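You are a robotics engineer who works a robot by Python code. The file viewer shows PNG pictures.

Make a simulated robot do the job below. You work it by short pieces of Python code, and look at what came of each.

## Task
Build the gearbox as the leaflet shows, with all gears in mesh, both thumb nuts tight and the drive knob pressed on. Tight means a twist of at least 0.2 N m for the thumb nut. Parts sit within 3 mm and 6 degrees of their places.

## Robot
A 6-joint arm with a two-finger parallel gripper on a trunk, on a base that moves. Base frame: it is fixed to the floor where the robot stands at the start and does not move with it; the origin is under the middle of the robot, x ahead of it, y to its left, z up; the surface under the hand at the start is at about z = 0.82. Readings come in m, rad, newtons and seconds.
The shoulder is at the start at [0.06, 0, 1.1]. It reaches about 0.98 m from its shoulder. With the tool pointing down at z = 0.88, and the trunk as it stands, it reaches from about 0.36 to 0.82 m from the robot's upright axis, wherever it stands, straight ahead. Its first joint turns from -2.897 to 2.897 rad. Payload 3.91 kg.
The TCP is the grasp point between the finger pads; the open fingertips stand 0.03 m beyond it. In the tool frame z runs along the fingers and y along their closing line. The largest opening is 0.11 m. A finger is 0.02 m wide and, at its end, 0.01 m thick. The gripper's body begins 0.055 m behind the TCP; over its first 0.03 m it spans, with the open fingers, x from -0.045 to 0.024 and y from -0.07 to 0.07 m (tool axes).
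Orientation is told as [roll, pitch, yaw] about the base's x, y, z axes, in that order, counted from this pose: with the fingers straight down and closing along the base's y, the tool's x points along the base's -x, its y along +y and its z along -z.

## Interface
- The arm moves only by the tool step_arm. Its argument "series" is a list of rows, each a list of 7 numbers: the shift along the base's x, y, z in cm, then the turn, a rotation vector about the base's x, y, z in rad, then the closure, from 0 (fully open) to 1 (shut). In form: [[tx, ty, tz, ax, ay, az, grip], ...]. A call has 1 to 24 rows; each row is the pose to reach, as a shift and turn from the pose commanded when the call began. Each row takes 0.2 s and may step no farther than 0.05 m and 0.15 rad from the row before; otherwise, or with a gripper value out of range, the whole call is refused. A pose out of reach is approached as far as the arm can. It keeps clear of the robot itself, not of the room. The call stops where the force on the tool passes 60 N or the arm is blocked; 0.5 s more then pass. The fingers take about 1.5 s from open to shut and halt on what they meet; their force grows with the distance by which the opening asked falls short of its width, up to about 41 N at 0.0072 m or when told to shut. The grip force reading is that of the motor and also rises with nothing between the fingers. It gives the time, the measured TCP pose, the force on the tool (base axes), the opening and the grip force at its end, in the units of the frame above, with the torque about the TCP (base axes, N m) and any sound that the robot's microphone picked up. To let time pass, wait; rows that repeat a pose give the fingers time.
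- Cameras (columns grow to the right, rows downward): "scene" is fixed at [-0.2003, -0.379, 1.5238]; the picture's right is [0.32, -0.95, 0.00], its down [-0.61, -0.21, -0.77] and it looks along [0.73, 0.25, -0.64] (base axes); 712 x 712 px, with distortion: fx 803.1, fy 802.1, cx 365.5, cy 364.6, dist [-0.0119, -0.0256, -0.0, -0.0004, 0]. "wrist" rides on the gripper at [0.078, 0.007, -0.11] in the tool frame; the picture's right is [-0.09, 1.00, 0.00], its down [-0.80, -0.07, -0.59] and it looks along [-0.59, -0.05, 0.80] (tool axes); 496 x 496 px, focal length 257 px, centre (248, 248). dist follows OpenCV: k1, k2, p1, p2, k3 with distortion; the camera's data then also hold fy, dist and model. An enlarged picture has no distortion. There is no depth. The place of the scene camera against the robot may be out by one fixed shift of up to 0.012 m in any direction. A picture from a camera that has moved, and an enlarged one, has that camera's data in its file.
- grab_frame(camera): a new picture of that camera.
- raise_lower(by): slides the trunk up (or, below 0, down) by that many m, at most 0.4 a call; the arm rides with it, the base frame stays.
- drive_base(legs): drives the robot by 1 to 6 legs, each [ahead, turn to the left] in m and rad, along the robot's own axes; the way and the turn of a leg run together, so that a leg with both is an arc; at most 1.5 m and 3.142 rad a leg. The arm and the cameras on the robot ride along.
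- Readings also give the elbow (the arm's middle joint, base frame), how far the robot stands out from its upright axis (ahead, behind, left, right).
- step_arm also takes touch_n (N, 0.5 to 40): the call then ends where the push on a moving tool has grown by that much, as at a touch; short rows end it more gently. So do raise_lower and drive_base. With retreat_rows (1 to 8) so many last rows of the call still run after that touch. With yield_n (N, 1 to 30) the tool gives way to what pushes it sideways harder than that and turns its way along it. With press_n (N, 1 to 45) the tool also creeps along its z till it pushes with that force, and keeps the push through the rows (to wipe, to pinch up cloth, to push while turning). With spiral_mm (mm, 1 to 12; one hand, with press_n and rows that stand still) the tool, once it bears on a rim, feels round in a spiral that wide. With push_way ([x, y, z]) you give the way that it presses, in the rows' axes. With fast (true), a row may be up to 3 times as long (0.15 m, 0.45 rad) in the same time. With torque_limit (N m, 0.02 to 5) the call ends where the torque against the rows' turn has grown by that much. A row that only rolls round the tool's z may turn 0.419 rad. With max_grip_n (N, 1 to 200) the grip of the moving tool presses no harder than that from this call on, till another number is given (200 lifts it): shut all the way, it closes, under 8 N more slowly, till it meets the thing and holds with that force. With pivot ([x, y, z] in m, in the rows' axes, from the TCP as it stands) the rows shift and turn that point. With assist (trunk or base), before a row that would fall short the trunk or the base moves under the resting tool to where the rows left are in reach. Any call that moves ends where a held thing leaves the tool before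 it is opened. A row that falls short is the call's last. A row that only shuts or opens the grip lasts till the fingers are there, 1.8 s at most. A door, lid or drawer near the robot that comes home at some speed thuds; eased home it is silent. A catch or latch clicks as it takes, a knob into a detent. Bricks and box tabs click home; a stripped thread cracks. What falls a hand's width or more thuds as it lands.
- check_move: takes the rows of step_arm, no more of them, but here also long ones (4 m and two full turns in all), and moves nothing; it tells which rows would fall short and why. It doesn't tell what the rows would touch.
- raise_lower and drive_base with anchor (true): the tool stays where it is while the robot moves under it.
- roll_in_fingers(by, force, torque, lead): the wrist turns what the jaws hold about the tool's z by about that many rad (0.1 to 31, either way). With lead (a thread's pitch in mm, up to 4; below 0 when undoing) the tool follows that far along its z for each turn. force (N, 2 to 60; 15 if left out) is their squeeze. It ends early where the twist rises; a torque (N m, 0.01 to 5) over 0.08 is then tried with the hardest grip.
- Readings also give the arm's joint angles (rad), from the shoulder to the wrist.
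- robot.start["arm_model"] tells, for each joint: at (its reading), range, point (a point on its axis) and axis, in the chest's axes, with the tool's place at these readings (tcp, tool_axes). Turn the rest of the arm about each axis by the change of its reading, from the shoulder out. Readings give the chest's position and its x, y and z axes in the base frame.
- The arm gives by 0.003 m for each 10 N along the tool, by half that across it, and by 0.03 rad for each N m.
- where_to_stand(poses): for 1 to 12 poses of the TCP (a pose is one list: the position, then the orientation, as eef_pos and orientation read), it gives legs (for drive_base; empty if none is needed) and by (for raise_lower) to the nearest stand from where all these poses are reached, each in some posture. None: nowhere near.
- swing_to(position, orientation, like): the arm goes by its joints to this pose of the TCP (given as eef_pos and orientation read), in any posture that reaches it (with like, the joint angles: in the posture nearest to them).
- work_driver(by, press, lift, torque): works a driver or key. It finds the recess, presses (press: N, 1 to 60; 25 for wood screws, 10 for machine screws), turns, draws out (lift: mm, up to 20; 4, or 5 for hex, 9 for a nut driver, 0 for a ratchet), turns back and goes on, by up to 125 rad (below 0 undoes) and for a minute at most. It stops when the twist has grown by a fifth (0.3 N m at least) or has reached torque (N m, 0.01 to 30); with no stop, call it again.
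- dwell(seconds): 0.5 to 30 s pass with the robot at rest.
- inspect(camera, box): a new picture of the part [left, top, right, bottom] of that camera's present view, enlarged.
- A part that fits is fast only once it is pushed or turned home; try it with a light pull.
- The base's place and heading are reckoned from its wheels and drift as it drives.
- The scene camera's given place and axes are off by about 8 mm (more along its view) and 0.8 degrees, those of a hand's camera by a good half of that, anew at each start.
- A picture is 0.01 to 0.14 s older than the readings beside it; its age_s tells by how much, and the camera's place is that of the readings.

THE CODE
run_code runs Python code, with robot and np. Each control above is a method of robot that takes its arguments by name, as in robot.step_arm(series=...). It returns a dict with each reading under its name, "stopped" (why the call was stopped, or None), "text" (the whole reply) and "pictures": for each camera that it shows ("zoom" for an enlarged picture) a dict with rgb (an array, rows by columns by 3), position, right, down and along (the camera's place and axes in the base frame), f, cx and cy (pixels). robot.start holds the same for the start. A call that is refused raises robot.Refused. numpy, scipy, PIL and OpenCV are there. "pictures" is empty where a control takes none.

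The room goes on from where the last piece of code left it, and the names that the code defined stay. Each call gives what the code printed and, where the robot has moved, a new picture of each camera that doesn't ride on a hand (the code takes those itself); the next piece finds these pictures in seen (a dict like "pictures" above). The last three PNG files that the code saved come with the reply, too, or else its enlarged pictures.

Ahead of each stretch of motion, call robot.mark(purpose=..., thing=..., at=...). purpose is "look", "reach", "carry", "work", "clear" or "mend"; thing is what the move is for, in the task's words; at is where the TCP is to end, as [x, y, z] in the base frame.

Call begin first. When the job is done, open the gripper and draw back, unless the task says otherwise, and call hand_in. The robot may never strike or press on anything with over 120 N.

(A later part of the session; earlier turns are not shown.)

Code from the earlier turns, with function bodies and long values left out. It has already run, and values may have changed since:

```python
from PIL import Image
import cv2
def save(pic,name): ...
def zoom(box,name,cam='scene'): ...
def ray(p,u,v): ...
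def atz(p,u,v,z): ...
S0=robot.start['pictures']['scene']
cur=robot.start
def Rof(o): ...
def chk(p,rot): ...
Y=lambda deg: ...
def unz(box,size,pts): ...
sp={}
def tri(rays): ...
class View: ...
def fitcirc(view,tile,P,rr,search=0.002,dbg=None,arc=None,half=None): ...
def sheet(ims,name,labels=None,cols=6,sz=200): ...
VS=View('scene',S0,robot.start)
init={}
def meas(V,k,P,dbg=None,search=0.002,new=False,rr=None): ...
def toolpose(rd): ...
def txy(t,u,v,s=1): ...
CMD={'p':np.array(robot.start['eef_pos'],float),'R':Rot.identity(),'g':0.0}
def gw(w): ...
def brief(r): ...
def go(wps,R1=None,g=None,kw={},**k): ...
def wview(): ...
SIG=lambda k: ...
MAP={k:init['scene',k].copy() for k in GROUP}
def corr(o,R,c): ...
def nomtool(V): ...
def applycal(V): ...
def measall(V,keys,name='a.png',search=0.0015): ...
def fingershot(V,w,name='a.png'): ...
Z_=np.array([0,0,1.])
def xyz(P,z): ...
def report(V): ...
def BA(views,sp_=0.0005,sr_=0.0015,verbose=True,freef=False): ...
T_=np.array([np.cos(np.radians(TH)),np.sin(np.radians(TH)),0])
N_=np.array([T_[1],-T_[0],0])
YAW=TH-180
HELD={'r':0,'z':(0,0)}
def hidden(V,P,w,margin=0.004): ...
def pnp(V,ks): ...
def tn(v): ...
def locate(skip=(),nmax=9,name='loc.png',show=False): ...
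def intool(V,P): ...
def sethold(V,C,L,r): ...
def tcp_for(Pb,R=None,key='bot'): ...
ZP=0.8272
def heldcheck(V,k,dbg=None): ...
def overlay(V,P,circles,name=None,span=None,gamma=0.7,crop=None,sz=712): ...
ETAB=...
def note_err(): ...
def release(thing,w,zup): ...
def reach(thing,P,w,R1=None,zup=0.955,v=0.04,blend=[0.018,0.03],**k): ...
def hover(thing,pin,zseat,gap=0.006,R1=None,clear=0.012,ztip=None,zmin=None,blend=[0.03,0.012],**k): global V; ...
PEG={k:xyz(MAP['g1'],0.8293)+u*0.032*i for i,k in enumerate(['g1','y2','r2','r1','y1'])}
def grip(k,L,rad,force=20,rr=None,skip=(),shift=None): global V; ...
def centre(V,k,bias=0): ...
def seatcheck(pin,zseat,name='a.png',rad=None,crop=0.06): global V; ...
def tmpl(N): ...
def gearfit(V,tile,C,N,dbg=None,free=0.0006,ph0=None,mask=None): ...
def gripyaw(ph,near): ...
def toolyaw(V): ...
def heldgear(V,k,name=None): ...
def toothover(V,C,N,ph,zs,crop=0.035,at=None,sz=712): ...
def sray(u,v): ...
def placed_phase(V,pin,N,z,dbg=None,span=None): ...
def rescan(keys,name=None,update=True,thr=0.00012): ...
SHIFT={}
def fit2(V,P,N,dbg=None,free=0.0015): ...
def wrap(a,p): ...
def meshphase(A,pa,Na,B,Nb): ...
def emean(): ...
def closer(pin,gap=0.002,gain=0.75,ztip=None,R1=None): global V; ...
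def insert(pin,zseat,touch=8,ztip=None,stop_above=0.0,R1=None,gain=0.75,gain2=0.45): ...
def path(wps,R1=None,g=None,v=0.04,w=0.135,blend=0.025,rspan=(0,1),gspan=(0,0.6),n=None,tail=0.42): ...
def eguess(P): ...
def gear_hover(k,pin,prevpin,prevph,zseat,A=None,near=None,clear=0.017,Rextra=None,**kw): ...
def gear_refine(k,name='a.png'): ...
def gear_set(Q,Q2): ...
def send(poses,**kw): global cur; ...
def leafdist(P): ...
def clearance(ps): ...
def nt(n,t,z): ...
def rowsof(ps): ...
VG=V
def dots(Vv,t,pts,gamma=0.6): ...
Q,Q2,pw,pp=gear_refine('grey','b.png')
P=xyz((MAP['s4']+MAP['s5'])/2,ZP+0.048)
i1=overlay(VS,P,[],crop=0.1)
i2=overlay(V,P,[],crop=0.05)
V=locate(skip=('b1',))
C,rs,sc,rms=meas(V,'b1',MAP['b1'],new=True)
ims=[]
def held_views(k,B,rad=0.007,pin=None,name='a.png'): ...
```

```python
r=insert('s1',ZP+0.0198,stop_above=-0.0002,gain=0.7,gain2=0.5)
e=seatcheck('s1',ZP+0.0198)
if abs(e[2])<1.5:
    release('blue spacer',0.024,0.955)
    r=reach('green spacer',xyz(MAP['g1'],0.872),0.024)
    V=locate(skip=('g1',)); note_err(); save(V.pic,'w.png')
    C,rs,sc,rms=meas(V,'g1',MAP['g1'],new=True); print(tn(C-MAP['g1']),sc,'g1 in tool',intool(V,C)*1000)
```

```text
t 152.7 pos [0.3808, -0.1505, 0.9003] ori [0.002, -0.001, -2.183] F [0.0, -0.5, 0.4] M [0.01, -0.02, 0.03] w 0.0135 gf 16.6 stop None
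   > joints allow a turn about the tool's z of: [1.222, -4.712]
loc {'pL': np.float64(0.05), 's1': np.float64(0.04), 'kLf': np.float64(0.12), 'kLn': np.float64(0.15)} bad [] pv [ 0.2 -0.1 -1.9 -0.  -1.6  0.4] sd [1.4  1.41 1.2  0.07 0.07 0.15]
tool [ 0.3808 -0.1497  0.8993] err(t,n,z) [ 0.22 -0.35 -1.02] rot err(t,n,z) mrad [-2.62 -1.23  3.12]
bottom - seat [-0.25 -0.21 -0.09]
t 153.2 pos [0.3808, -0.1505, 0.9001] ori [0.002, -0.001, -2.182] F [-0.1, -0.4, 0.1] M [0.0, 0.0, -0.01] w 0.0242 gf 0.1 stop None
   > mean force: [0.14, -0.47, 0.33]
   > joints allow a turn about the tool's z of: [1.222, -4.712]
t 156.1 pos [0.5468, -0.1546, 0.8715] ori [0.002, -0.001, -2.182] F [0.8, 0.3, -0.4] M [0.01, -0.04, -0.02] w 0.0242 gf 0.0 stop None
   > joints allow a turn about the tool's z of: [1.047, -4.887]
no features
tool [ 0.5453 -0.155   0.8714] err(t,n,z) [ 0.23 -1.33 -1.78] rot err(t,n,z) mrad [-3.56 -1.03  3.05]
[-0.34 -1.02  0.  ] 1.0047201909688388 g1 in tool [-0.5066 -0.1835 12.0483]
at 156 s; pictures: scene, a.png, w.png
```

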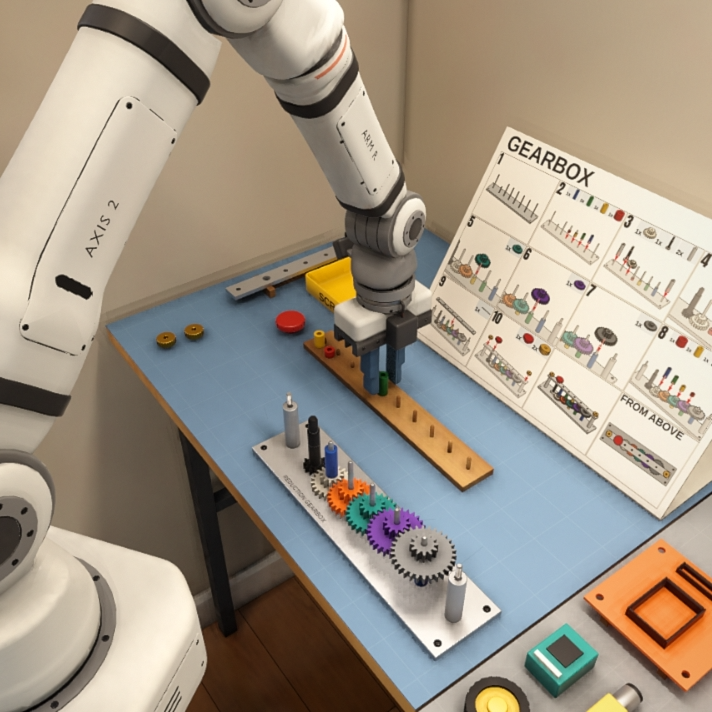

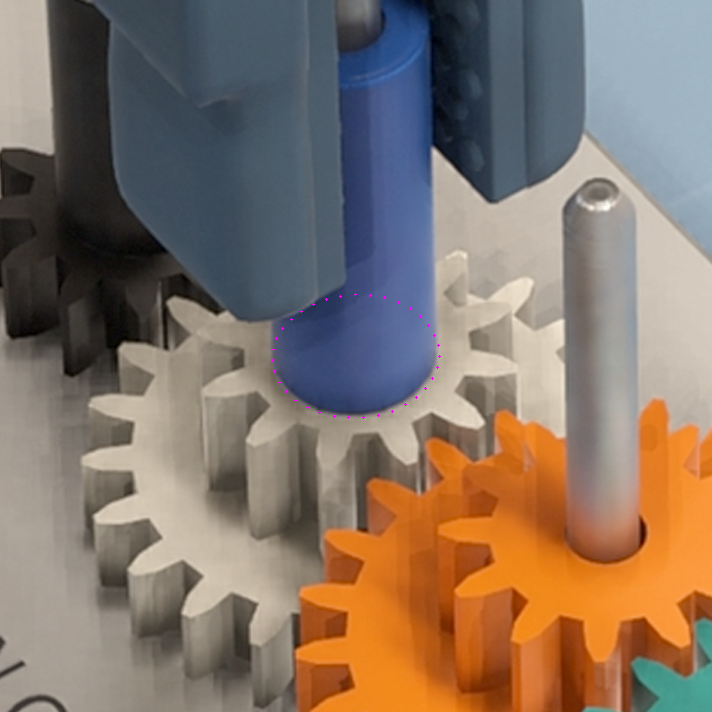

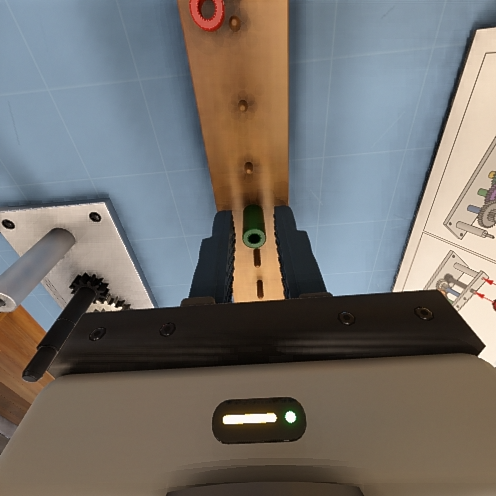

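```python
ETAB.pop()
t,d=grip('g1',0.030,0.007)
if 0.012<cur['width']<0.0145 and abs(HELD['top'][1])<0.0005:
    B=hover('green spacer','s2',ZP+0.0298,gap=0.005,clear=0.015)
    held_views('g1',B)
```

```text
t 157.0 pos [0.5471, -0.1547, 0.872] ori [0.002, -0.001, -2.182] F [0.4, 0.4, 0.3] M [-0.01, -0.02, 0.02] w 0.013 gf 17.7 stop None
   > mean force: [0.0, -0.15, 0.12]
   > joints allow a turn about the tool's z of: [1.047, -4.887]
no features
tool [ 0.5455 -0.1551  0.8718] err(t,n,z) [ 0.3  -1.09 -1.36] rot err(t,n,z) mrad [-2.96 -1.26  3.16]
part moved [-0.31 -0.55  0.  ] r 3.44 1.04 0.019
held top in tool [-0.5319  0.0522 12.4713]
t 159.5 pos [0.3618, -0.1771, 0.9462] ori [0.002, -0.001, -2.182] F [0.1, 0.1, -1.0] M [-0.01, 0.0, 0.02] w 0.013 gf 17.8 stop None
   > joints allow a turn about the tool's z of: [1.396, -4.538]
loc {'s1': np.float64(0.0)} bad [] pv [-0.1  0.  -0.  -0.1 -0.5  0.1] sd [1.5  1.5  1.5  0.18 0.21 0.77]
tool [ 0.3608 -0.1777  0.9453] err(t,n,z) [ 0.56 -0.79 -0.49] rot err(t,n,z) mrad [-3.23 -1.26  3.53]
bottom - tip [ 0.51 -0.33  5.65]
held moved [ 0.02 -0.   -0.  ] r 3.44 0.98 0.016
at 160 s; pictures: scene, a.png
```

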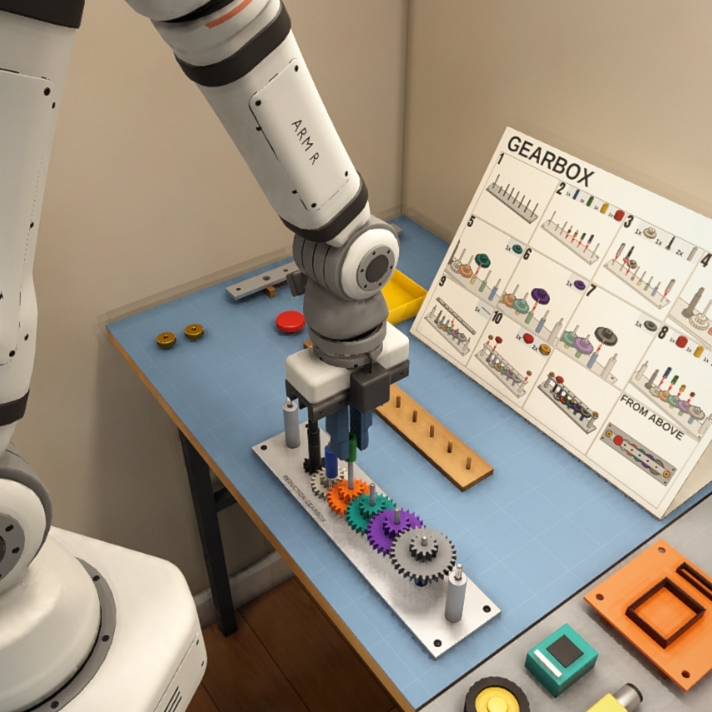

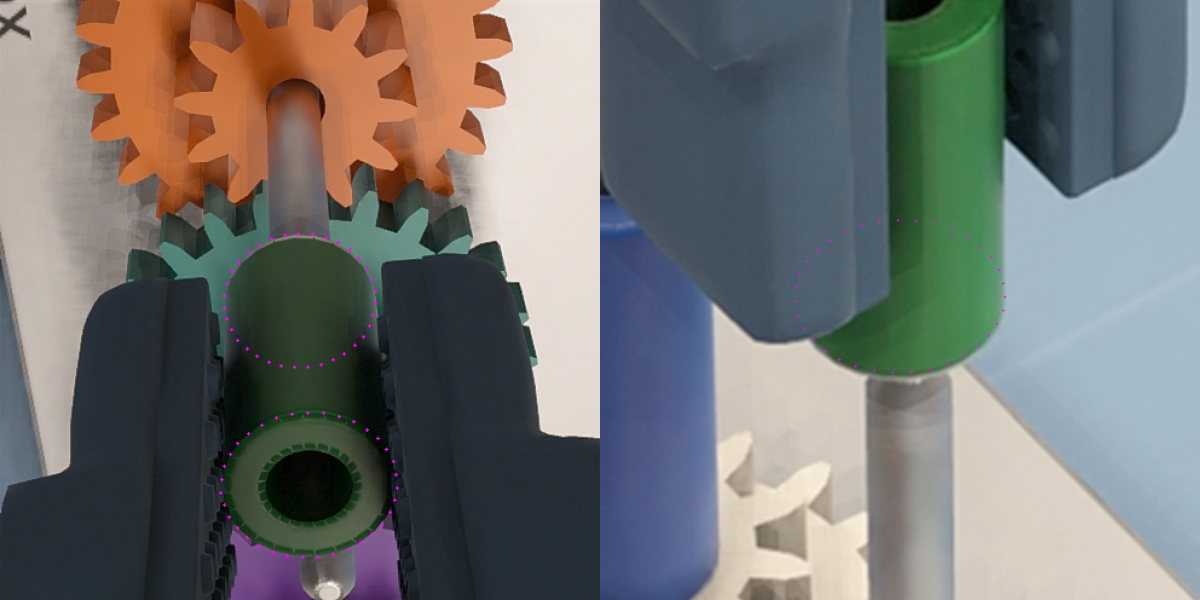

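```python
r=insert('s2',ZP+0.0298,stop_above=0.0002,gain=0.7,gain2=0.5)
e=seatcheck('s2',ZP+0.0298)
if abs(e[2])<1.5:
    rescan(['y1','r1'])
    release('green spacer',0.024,0.955)
    r=reach('yellow spacer',xyz(MAP['y1']-0.0005*N_,0.872),0.024,v=0.045)
    V=locate(); note_err(); save(V.pic,'w.png')
    C,rs,sc,rms=meas(V,'y1',MAP['y1'],new=True); print(tn(C-MAP['y1']),sc,'y1 in tool',intool(V,C)*1000)
    overlay(V,MAP['y1'],[(MAP['y1'],0.007)],'b.png')
```

```text
t 162.1 pos [0.3611, -0.1785, 0.8999] ori [0.0, -0.001, -2.182] F [0.0, 2.5, 2.4] M [0.04, 0.05, 0.0] w 0.013 gf 18.1 stop None
   > joints allow a turn about the tool's z of: [1.396, -4.538]
loc {'s1': np.float64(0.04), 's2': np.float64(0.04)} bad [] pv [-0.2  0.1 -0.3  1.  -0.2  1.4] sd [1.5  1.5  1.33 0.14 0.18 0.37]
tool [ 0.3612 -0.1784  0.9002] err(t,n,z) [ 0.57 -0.24 -0.32] rot err(t,n,z) mrad [-1.05 -1.76  3.31]
bottom - seat [0.23 0.3  0.68]
y1 [ 0.85 -1.68] 0.06 0.068 X | r1 [1.91 0.61] 0.06 0.082 X | 
t 162.7 pos [0.3593, -0.1787, 0.9] ori [0.0, 0.001, -2.182] F [0.2, -0.1, 0.3] M [0.02, -0.01, -0.02] w 0.0241 gf 0.1 stop None
   > mean force: [-0.21, 0.93, 1.6]
   > joints allow a turn about the tool's z of: [1.396, -4.538]
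t 165.9 pos [0.611, -0.0458, 0.873] ori [0.0, -0.001, -2.182] F [0.5, 0.1, 0.1] M [0.01, 0.0, 0.03] w 0.0241 gf 0.0 stop None
   > joints allow a turn about the tool's z of: [0.873, -5.061]
loc {'y1': np.float64(0.03), 'r1': np.float64(0.02)} bad [] pv [ 0.  -0.   0.1 -0.3  0.2 -0.1] sd [1.48 1.49 1.46 0.27 0.35 0.61]
tool [ 0.6108 -0.0461  0.8717] err(t,n,z) [-0.32 -0.04 -1.45] rot err(t,n,z) mrad [-1.82 -0.5   3.36]
[0.02 0.02 0.  ] 0.9417096799689192 y1 in tool [ 0.4282  0.0556 22.2894]
at 166 s; pictures: scene, a.png, w.png, b.png
```

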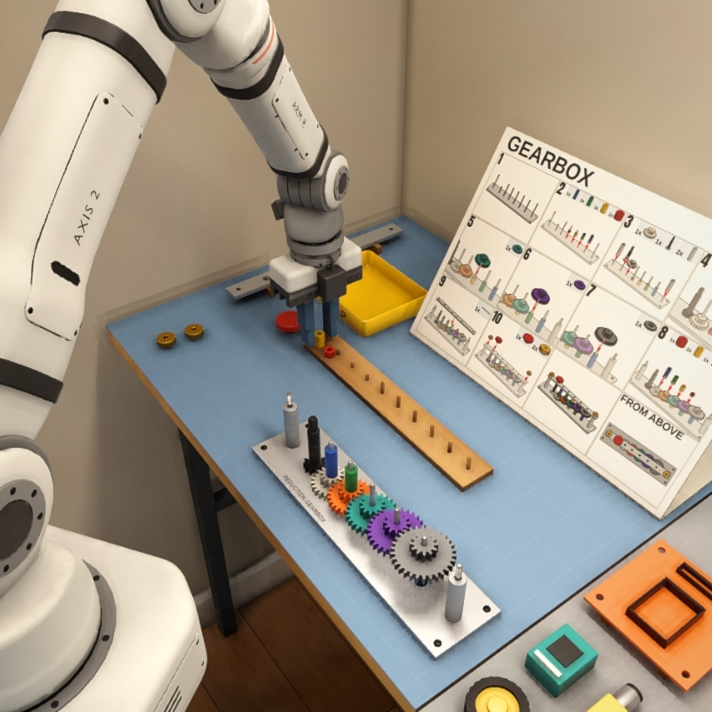

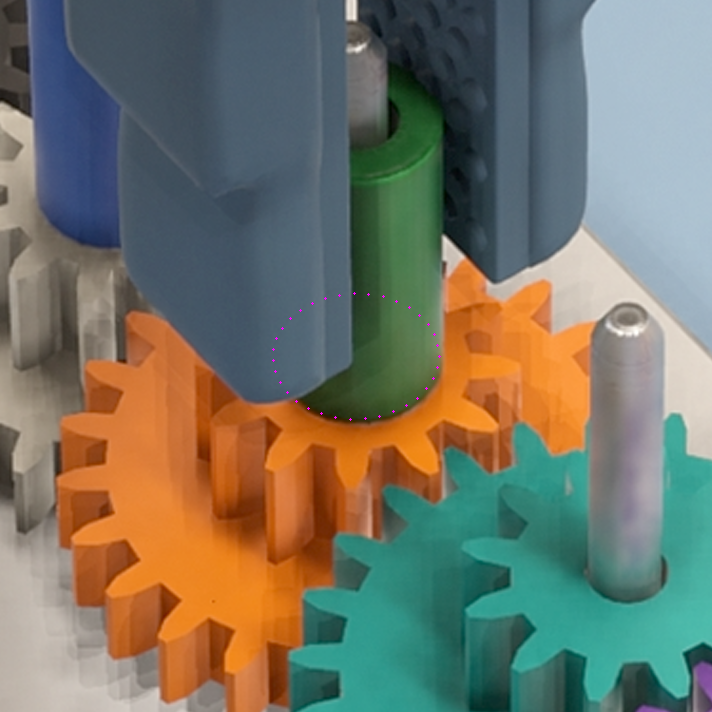

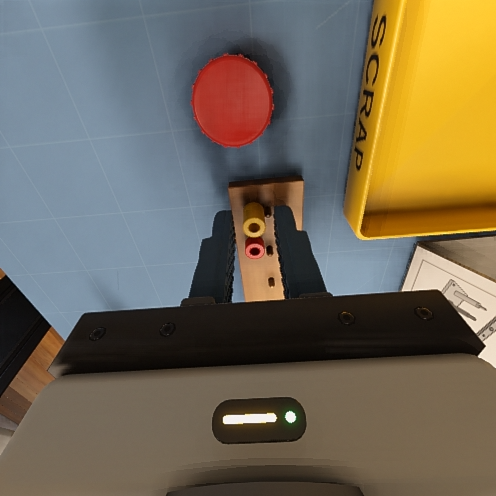

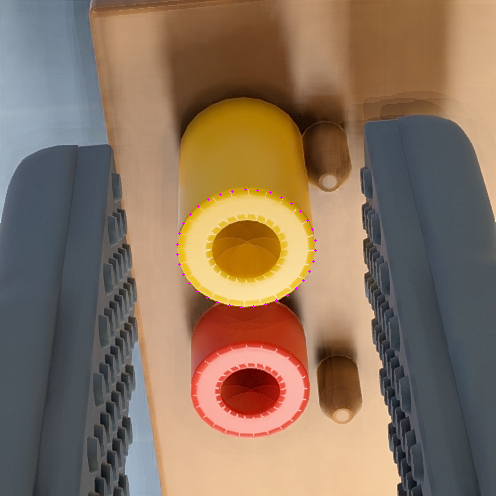

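```python
VK=V; Pk=init['scene','knob']; Pk=VS.atz(((sp['knob'][0]-S0['cx'])/S0['f'],(sp['knob'][1]-S0['cy'])/S0['f']),0.84); print(Pk)
tk=V.shot(Pk,span=0.05,key='knob'); 
ims=[]
Cw,rw,sc,rms=fitcirc(V,tk,Pk,[(0.015,0.02)],0.002,ims); print(Cw,rw,sc,rms)
ims.append(255*(np.clip(VS.ortho(VS.tiles['knob'],Pk,0.03,0.0001),0,255)/255)**0.7)
sheet(ims,'b.png',cols=2,sz=600)
t,d=grip('y1',0.020,0.007)
if 0.012<cur['width']<0.0145 and abs(HELD['top'][1])<0.0005:
    B=hover('yellow spacer','s3',ZP+0.0398,gap=0.005,clear=0.017,v=0.045)
    held_views('y1',B)
```

```text
[0.6422 0.0092 0.84  ]
[0.644  0.0102 0.84  ] [np.float64(0.01932800547458586)] 0.6970396424482972 6.410306492631439e-05
t 167.1 pos [0.6111, -0.0464, 0.8717] ori [0.0, -0.001, -2.182] F [-0.3, -0.7, 0.2] M [0.02, -0.01, -0.02] w 0.0129 gf 17.4 stop None
   > mean force: [0.18, 0.18, 0.27]
   > joints allow a turn about the tool's z of: [0.873, -5.061]
loc {'r1': np.float64(0.02)} bad [] pv [-0.1 -0.1  0.1  0.7 -0.7  0.1] sd [1.5  1.5  1.5  0.34 0.44 0.68]
tool [ 0.6104 -0.0451  0.8714] err(t,n,z) [ 0.3  -1.02 -1.73] rot err(t,n,z) mrad [-1.91 -2.4   4.13]
part moved [ 0.88 -0.98  0.  ] r 3.46 0.93 0.02
held top in tool [ 0.7097  0.0414 21.9998]
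t 170.3 pos [0.3374, -0.2102, 0.9437] ori [0.0, -0.001, -2.182] F [0.0, -0.8, 0.4] M [0.01, 0.01, 0.01] w 0.0129 gf 17.6 stop None
   > joints allow a turn about the tool's z of: [1.396, -4.538]
loc {'s1': np.float64(0.05), 's2': np.float64(0.09), 's4': np.float64(0.04)} bad [] pv [ 0.4 -0.3 -1.1  0.6  0.5  0.1] sd [1.49 1.5  0.84 0.09 0.09 0.18]
tool [ 0.3376 -0.2106  0.9446] err(t,n,z) [-0.39 -0.8  -0.72] rot err(t,n,z) mrad [-1.47 -1.02  3.74]
bottom - tip [-0.4  -0.36  5.41]
held moved [ 0.02  0.   -0.  ] r 3.44 1.07 0.013
at 170 s; pictures: scene, b.png, a.png
```

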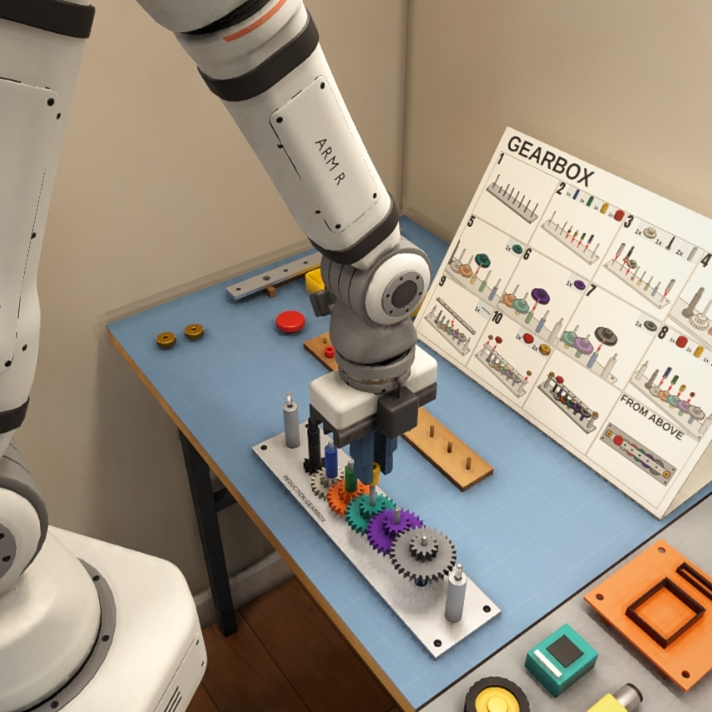

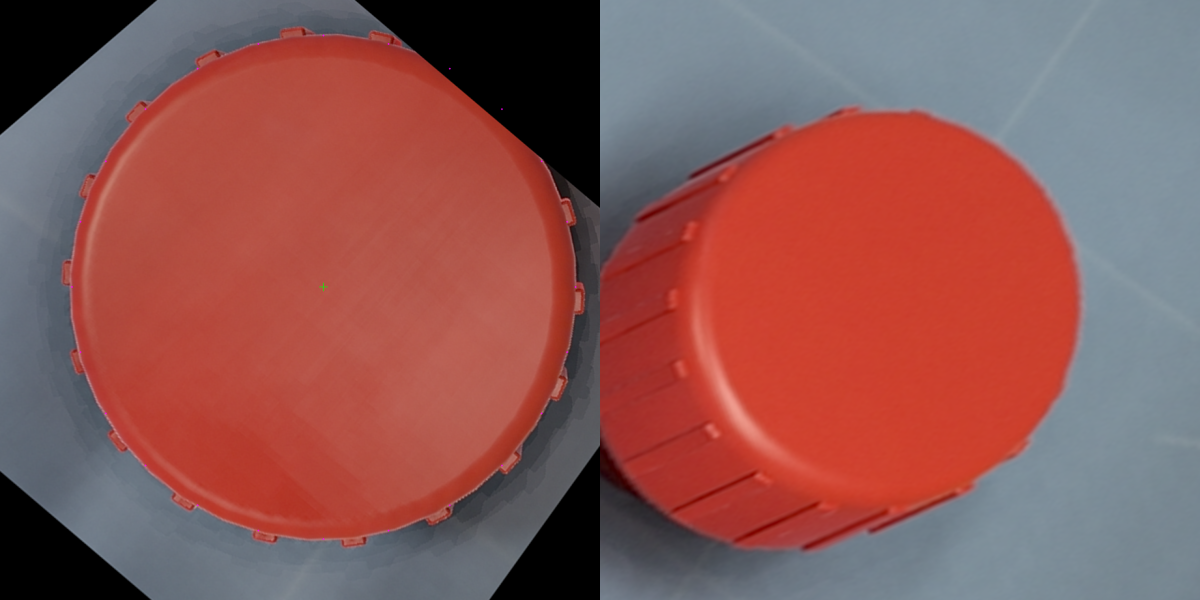

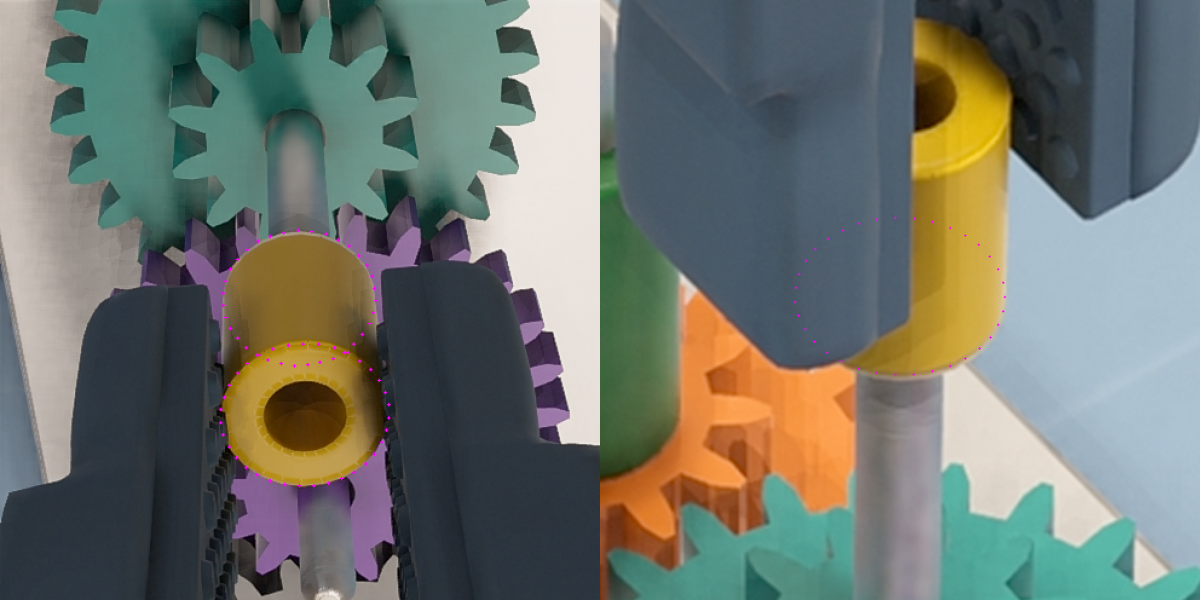

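```python
r=insert('s3',ZP+0.0398,stop_above=0.0005,gain=0.7,gain2=0.5)
e=seatcheck('s3',ZP+0.0398)
if abs(e[2])<1.5:
    release('yellow spacer',0.024,0.955)
    robot.mark(purpose='reach',thing='red spacer',at=list(map(float,xyz(MAP['r1'],0.8617))))
    tg=xyz(MAP['r1'],0.877)-emean()
    r=go([xyz(CMD['p'],0.955),xyz(tg,0.955),tg],Y(-62),gw(0.021),v=0.045,blend=[0.018,0.04],rspan=(0.22,0.8),gspan=(0.3,0.7))
    rescan(['r1'])
    V=locate(); note_err(); save(V.pic,'w.png')
    C,rs,sc,rms=meas(V,'r1',MAP['r1'],new=True); print(tn(C-MAP['r1']),sc,'r1 in tool',intool(V,C)*1000)
    for k in('r1','y1','r2'): print(k,intool(V,PEG[k]+SHIFT['r1']+[0,0,0.01])*1000)
    overlay(V,MAP['r1'],[(MAP['r1'],0.007)]+[(PEG[k]+SHIFT['r1']+[0,0,0.0097],0.001) for k in('r1','y1','r2')],'b.png',span=0.085)
```

```text
t 172.4 pos [0.3381, -0.2105, 0.9104] ori [-0.002, -0.002, -2.185] F [0.6, -0.6, 0.4] M [0.01, -0.03, 0.0] w 0.0129 gf 17.8 stop None
   > joints allow a turn about the tool's z of: [1.396, -4.538]
loc {'s1': np.float64(0.05), 's2': np.float64(0.2), 's3': np.float64(0.05)} bad [] pv [-0.4  0.2 -0.   0.7 -0.3 -0.4] sd [1.52 1.51 1.05 0.07 0.08 0.2 ]
tool [ 0.3385 -0.21    0.9103] err(t,n,z) [ 0.43 -0.6  -0.14] rot err(t,n,z) mrad [-0.75  0.07  2.98]
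bottom - seat [0.65 0.   1.28]
t 173.0 pos [0.3381, -0.2104, 0.9104] ori [-0.002, -0.002, -2.185] F [0.2, -0.5, 0.6] M [0.02, -0.03, 0.03] w 0.024 gf 0.1 stop None
   > mean force: [0.03, 0.2, -0.15]
   > joints allow a turn about the tool's z of: [1.396, -4.538]
t 177.0 pos [0.5953, -0.0657, 0.8766] ori [0.001, 0.001, -1.087] F [0.4, 0.5, 0.2] M [0.0, 0.0, 0.0] w 0.0209 gf 0.1 stop None
   > joints allow a turn about the tool's z of: [1.92, -3.84]
r1 [ 0.95 -1.52] 0.06 0.079 X | 
loc {'r1': np.float64(0.01)} bad [] pv [ 0.   0.1 -0.  -0.6  0.2 -0.2] sd [1.5  1.5  1.5  0.22 0.38 0.71]
tool [ 0.5947 -0.0653  0.878 ] err(t,n,z) [ 0.52 -1.46 -0.14] rot err(t,n,z) mrad [ 0.81  1.36 -3.25]
[-0.    0.02  0.  ] 0.7189418191130417 r1 in tool [-1.1761  0.0046 38.64  ]
r1 [-13.1275  -0.0305  38.6487]
y1 [ 1.5537 28.403  38.6922]
r2 [-27.8087 -28.464   38.6051]
at 177 s; pictures: scene, a.png, w.png, b.png
```

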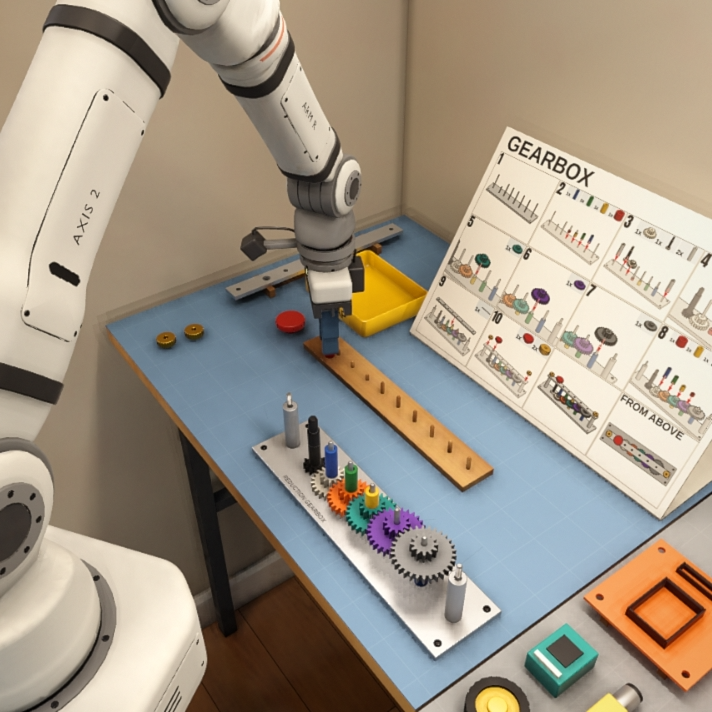

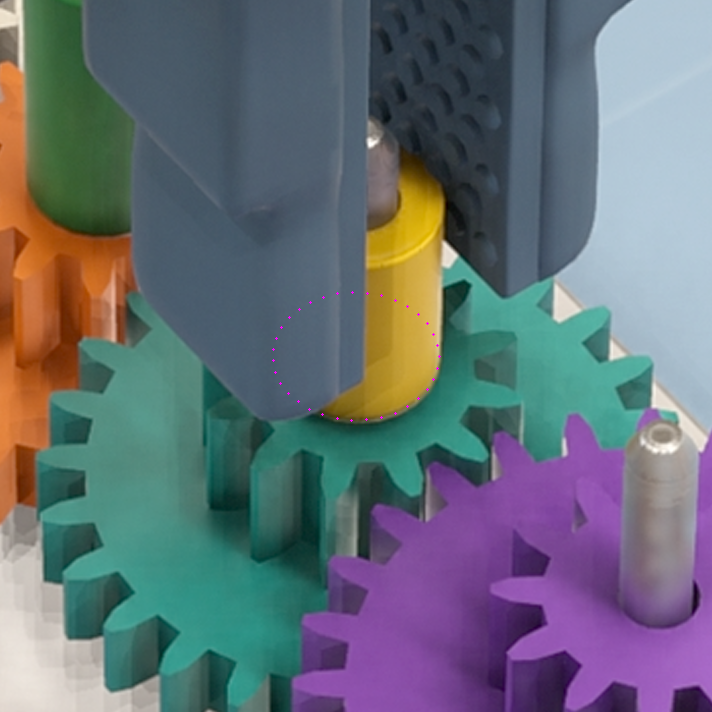

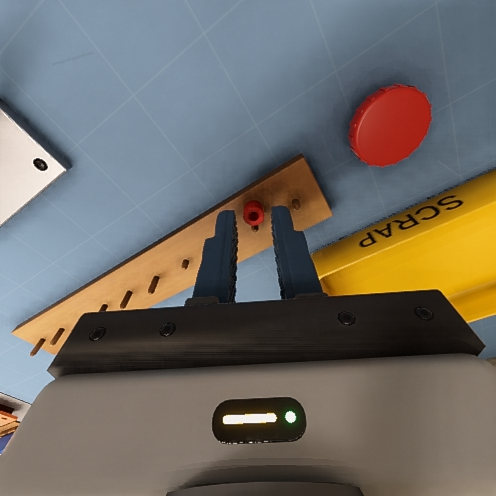

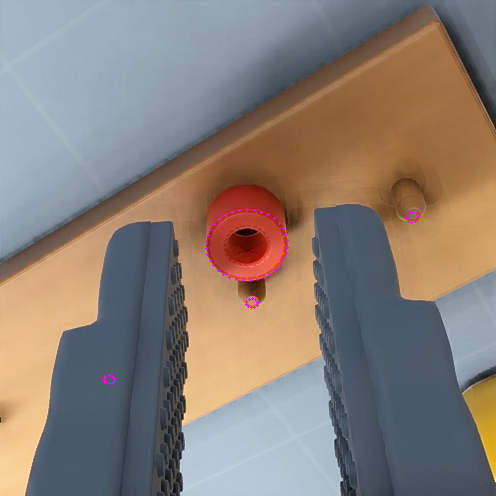

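```python
VK2=V; V.shot(Pk,span=0.065,key='knob')
tg=xyz(CMD['p']+0.6*centre(V,'r1'),0.8627)
r=go([tg],v=0.007,kw=dict(touch_n=4))
if not r['stopped']:
    t,d=grip('r1',0.010,0.007); save(t,'b.png')
    if 0.012<cur['width']<0.0145 and abs(HELD['top'][1])<0.0005:
        B=hover('red spacer','s4',ZP+0.0498,gap=0.005,clear=0.018,v=0.045,R1=Y(-95),rspan=(0.2,0.8))
        held_views('r1',B)
```

```text
t 178.1 pos [0.5957, -0.0655, 0.8627] ori [0.001, 0.001, -1.087] F [0.5, 0.8, 0.1] M [0.01, 0.02, -0.03] w 0.0209 gf 0.2 stop None
   > joints allow a turn about the tool's z of: [1.92, -3.84]
t 179.1 pos [0.596, -0.0655, 0.8623] ori [-0.002, 0.001, -1.08] F [-0.9, 0.1, 0.3] M [0.02, -0.01, 0.03] w 0.0128 gf 18.8 stop None
   > mean force: [-0.11, 0.12, 0.11]
   > joints allow a turn about the tool's z of: [1.92, -3.84]
no features
tool [ 0.5956 -0.0657  0.8623] err(t,n,z) [ 1.04 -1.11 -0.41] rot err(t,n,z) mrad [0.91 1.14 4.15]
part moved [0.5  0.43 0.  ] r 3.46 0.66 0.042
held top in tool [-0.5555  0.0081 22.9668]
t 182.4 pos [0.3168, -0.2426, 0.9346] ori [-0.005, -0.001, -1.655] F [1.0, -0.9, 0.3] M [0.04, 0.0, 0.0] w 0.0128 gf 19.4 stop None
   > joints allow a turn about the tool's z of: [2.094, -3.84]
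loc {'s2': np.float64(0.01), 's3': np.float64(0.01), 'kRn': np.float64(0.28)} bad [] pv [ 0.3 -0.1 -0.2 -0.6 -0.4 -0.7] sd [1.43 1.41 1.21 0.11 0.11 0.32]
tool [ 0.3161 -0.2431  0.9349] err(t,n,z) [-0.55  0.51 -1.36] rot err(t,n,z) mrad [ 2.39 -0.8   3.26]
bottom - tip [-0.67  0.95  4.72]
held moved [0.09 0.   0.  ] r 3.46 0.79 0.029
at 182 s; pictures: scene, b.png, a.png
```

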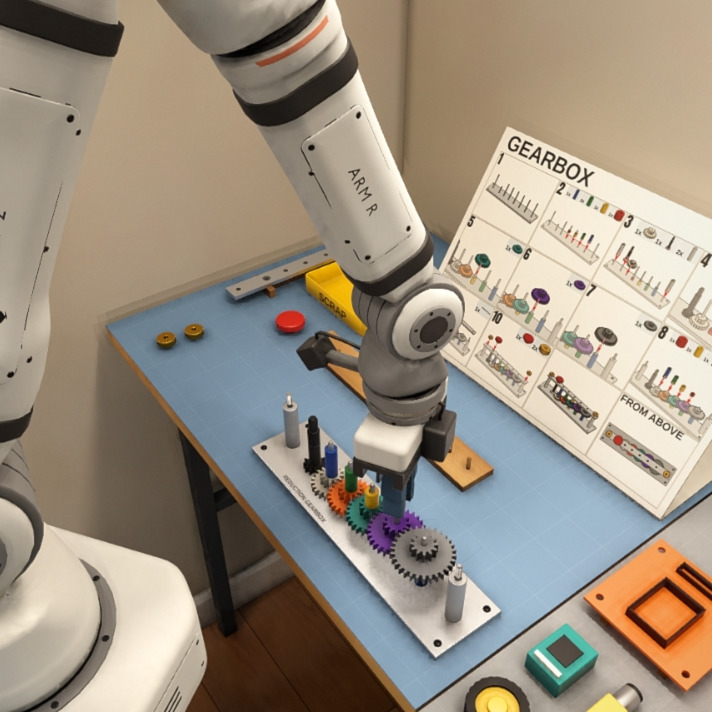

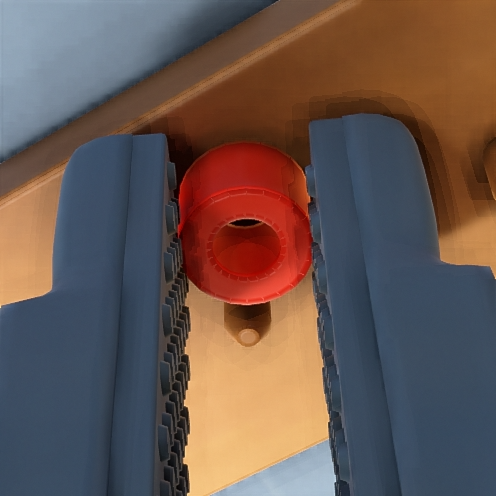

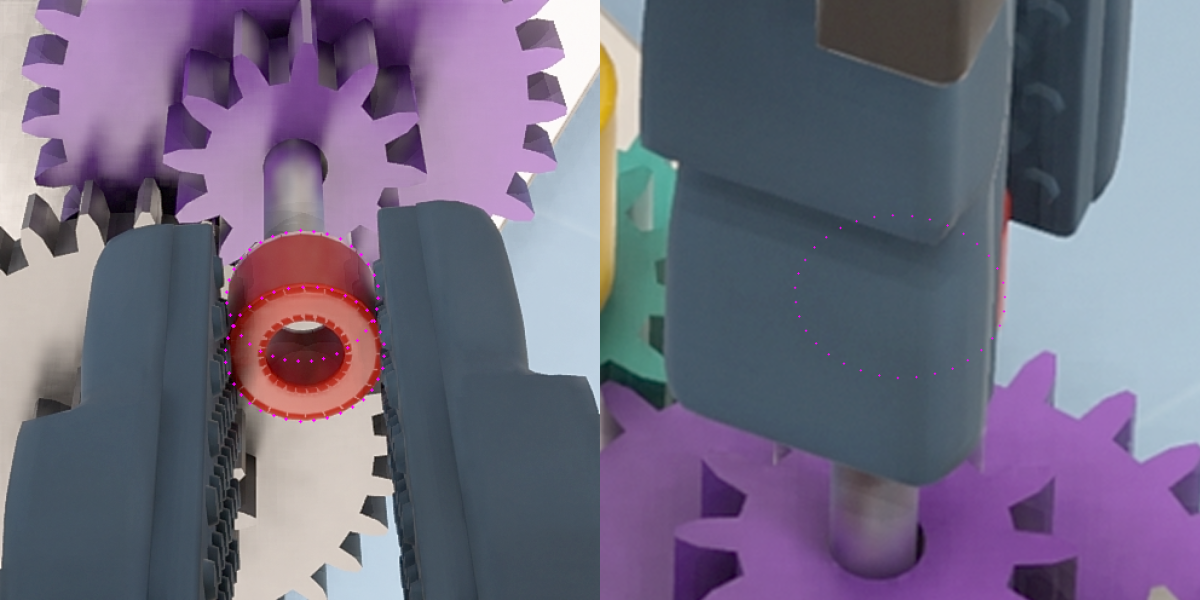

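```python
r=insert('s4',ZP+0.0498,stop_above=0.0,gain=0.7,gain2=0.5)
e=seatcheck('s4',ZP+0.0498,name=None); save(V.pic,'w.png')
def ortho_nt(Vv,tile,n0,n1,t0,t1,z,res=0.0002):
    nn,tt=np.meshgrid(np.arange(n0,n1,res),np.arange(t1,t0,-res))
    P=nn[...,None]*N_+tt[...,None]*T_+z*Z_
    return np.clip(255*(np.clip(Vv.samp(tile,P),0,255)/255)**0.7,0,255).astype(np.uint8)
tb=VS.shot(nt(0.65,0.46,0.84),span=0.2)
ims=[]
for z in (0.8391,0.8444):
    row=[]
    for Vv,t in((VS,tb),(VG,VG.pic)):
        im=np.ascontiguousarray(ortho_nt(Vv,t,0.58,0.73,0.43,0.51,z))
        for tt in np.arange(0.44,0.51,0.01): cv2.line(im,(0,int((0.51-tt)/0.0002)),(20,int((0.51-tt)/0.0002)),(255,0,0),1); cv2.line(im,(300,int((0.51-tt)/0.0002)),(320,int((0.51-tt)/0.0002)),(255,0,0),1)
        row.append(im)
    ims.append(np.hstack(row))
Image.fromarray(np.vstack(ims)).save('a.png'); save(tb,'b.png')
```

```text
t 184.5 pos [0.3158, -0.2419, 0.9109] ori [-0.003, -0.001, -1.657] F [0.2, -0.5, 0.5] M [0.02, -0.02, 0.0] w 0.0128 gf 18.8 stop None
   > joints allow a turn about the tool's z of: [2.094, -3.84]
loc {'s2': np.float64(0.04), 's3': np.float64(0.14), 's4': np.float64(0.07)} bad [] pv [-0.5  0.3  0.8  1.6  0.4 -0.5] sd [1.51 1.5  1.13 0.06 0.09 0.18]
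tool [ 0.3161 -0.2417  0.9101] err(t,n,z) [ 0.2   0.21 -1.07] rot err(t,n,z) mrad [ 3.2  -1.4   2.38]
bottom - seat [0.46 0.13 0.16]
at 185 s; pictures: scene, w.png, a.png, b.png
```

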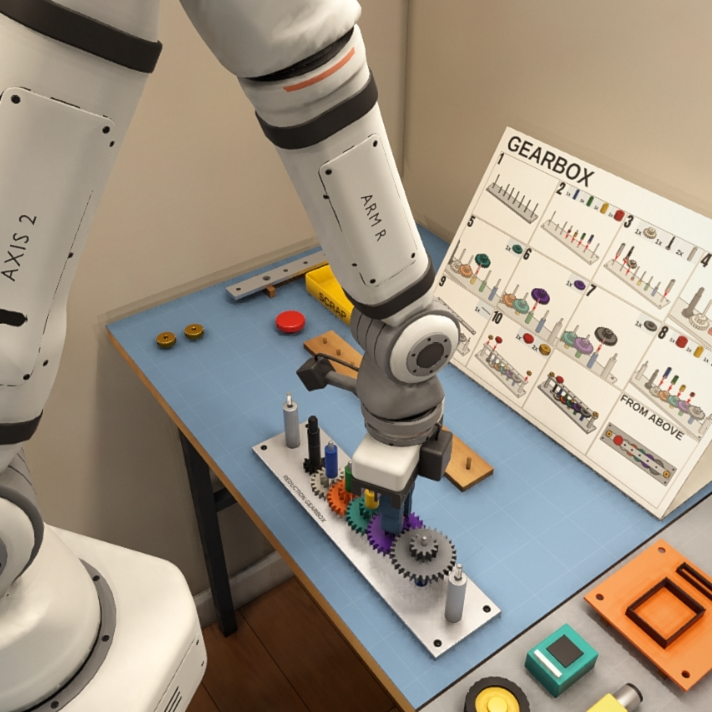

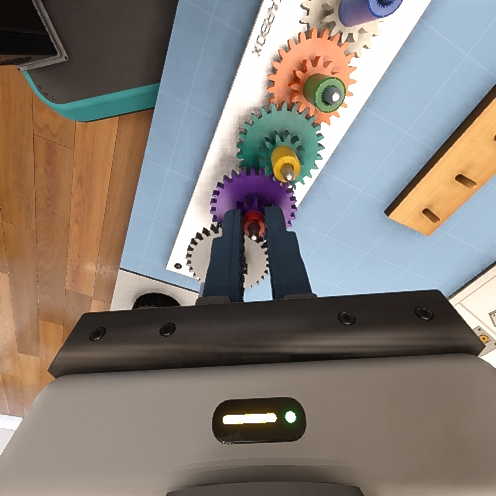

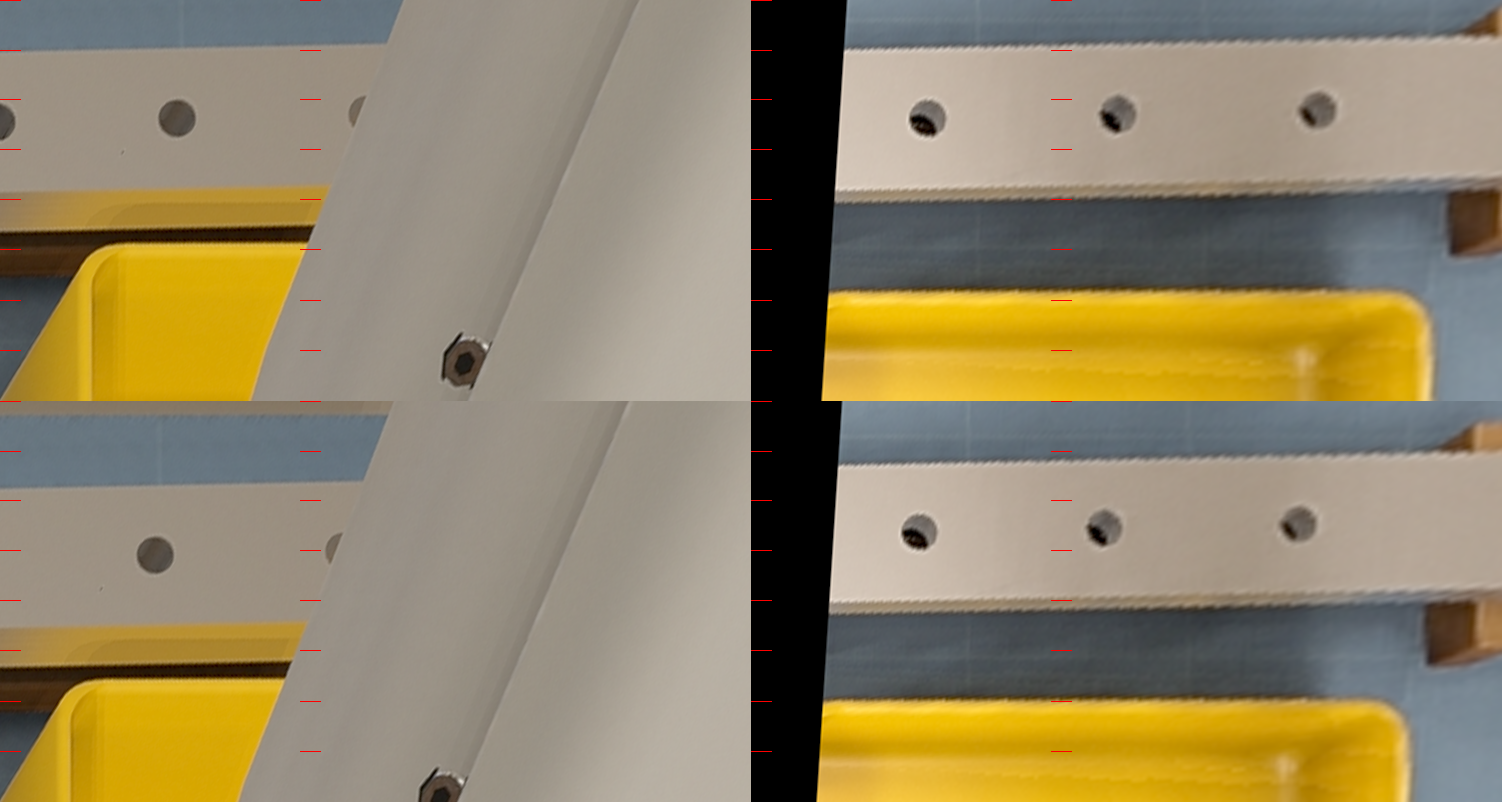

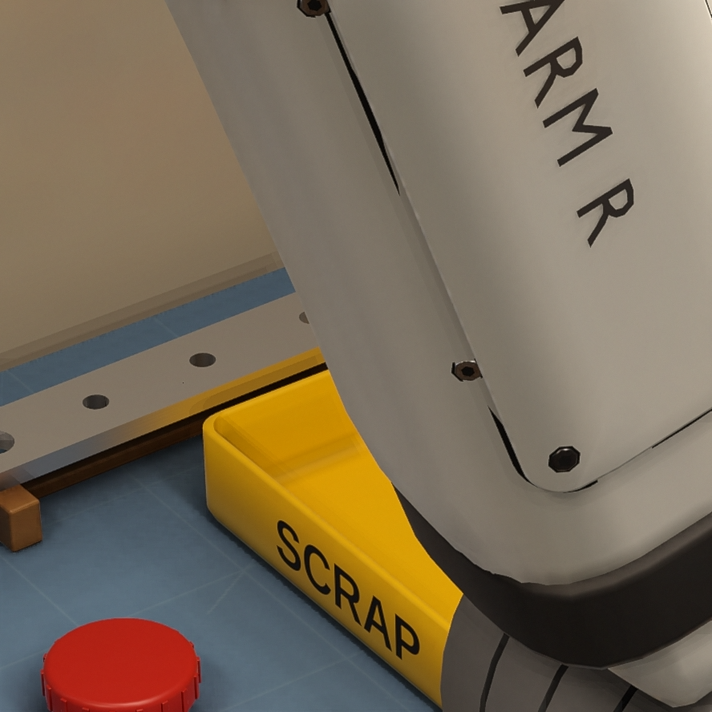

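```python
tz=zoom([170,530,300,660],'a.png')
Image.fromarray(np.clip(255*(cv2.resize(VG.pic['rgb'][170:330,320:480],(800,800),interpolation=cv2.INTER_CUBIC)/255.)**0.7,0,255).astype(np.uint8)).save('b.png')
Image.fromarray(np.clip(255*(cv2.resize(S0['rgb'][40:240,310:510],(800,800),interpolation=cv2.INTER_CUBIC)/255.)**0.7,0,255).astype(np.uint8)).save('c.png')
```

```text
at 185 s; pictures: a.png, b.png, c.png
```

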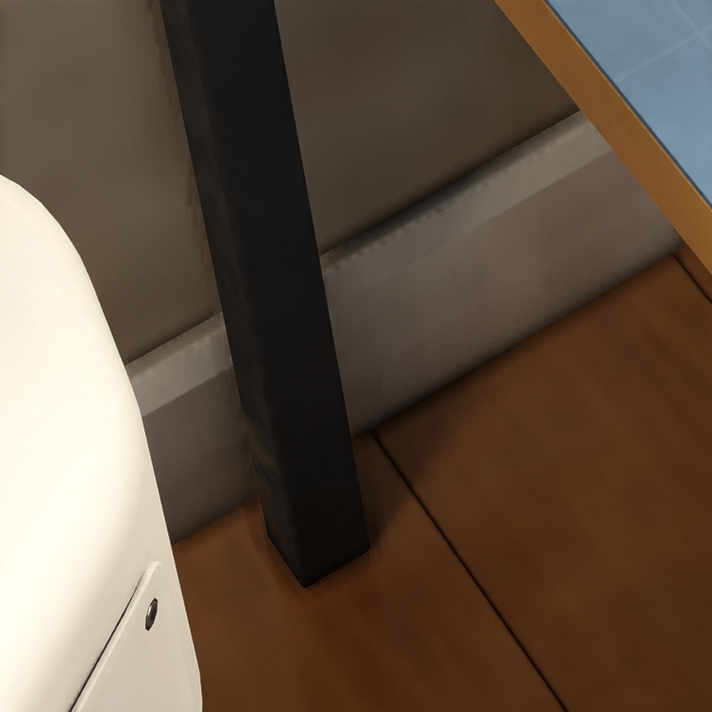

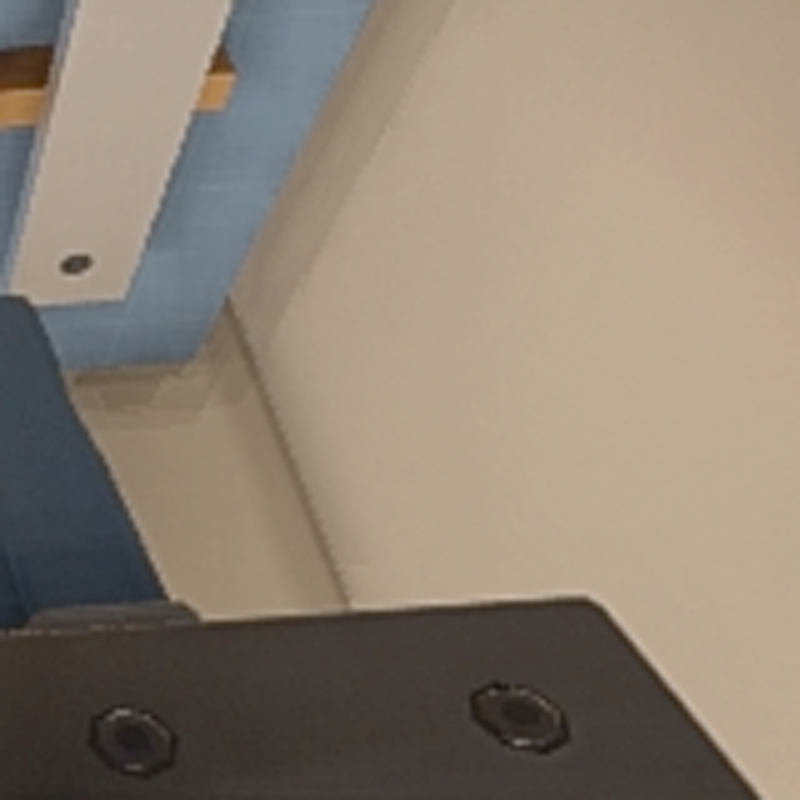

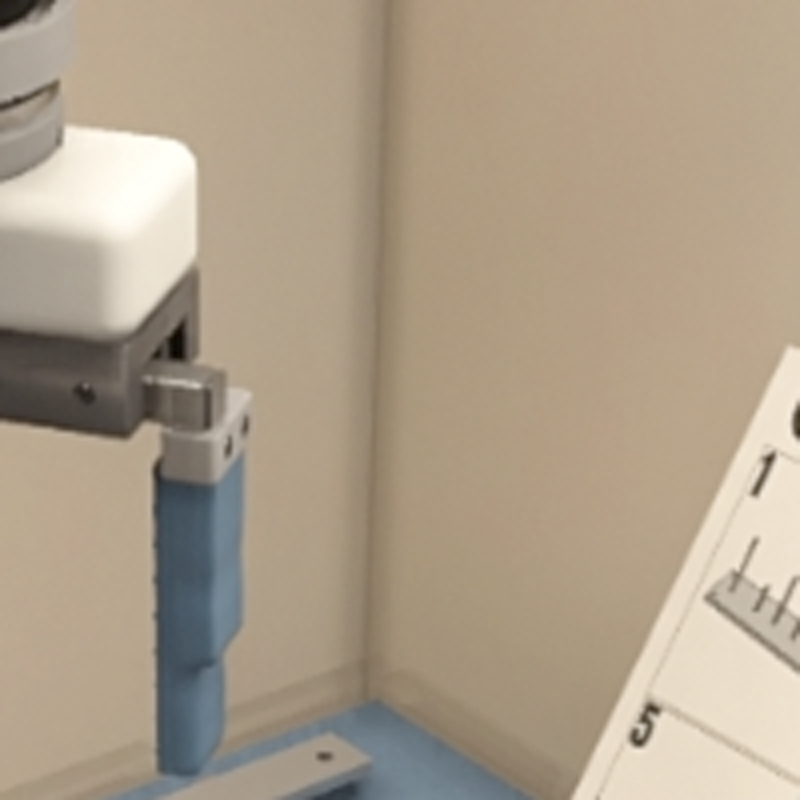

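```python
for uv in((175,543),(372,432),(678,252)): print('skirting foot',tn(VS.atz(txy(tz,*uv),0.0)))
print('leg',tn(VS.atz(txy(tz,305,586),0)),tn(VS.atz(txy(tz,370,548),0)))
o1,d1=VS.ray(sray(310+378/4,40+350/4)); o2,d2=VG.ray(((320+300/5-248)/257,(170+470/5-248)/257))
s=np.linalg.solve(np.c_[d1[:2],-d2[:2]],(o2-o1)[:2]); print('corner',tn(o1+s[0]*d1),tn(o2+s[1]*d2))
```

```text
skirting foot [549.61 353.31   0.  ]
skirting foot [547.92 438.7   -0.  ]
skirting foot [548.25 581.26  -0.  ]
leg [503.8  384.83   0.  ] [503.44 412.87   0.  ]
corner [567.01 866.8  964.48] [567.01 866.8  848.3 ]
at 185 s; pictures: none, as the robot has not moved
```

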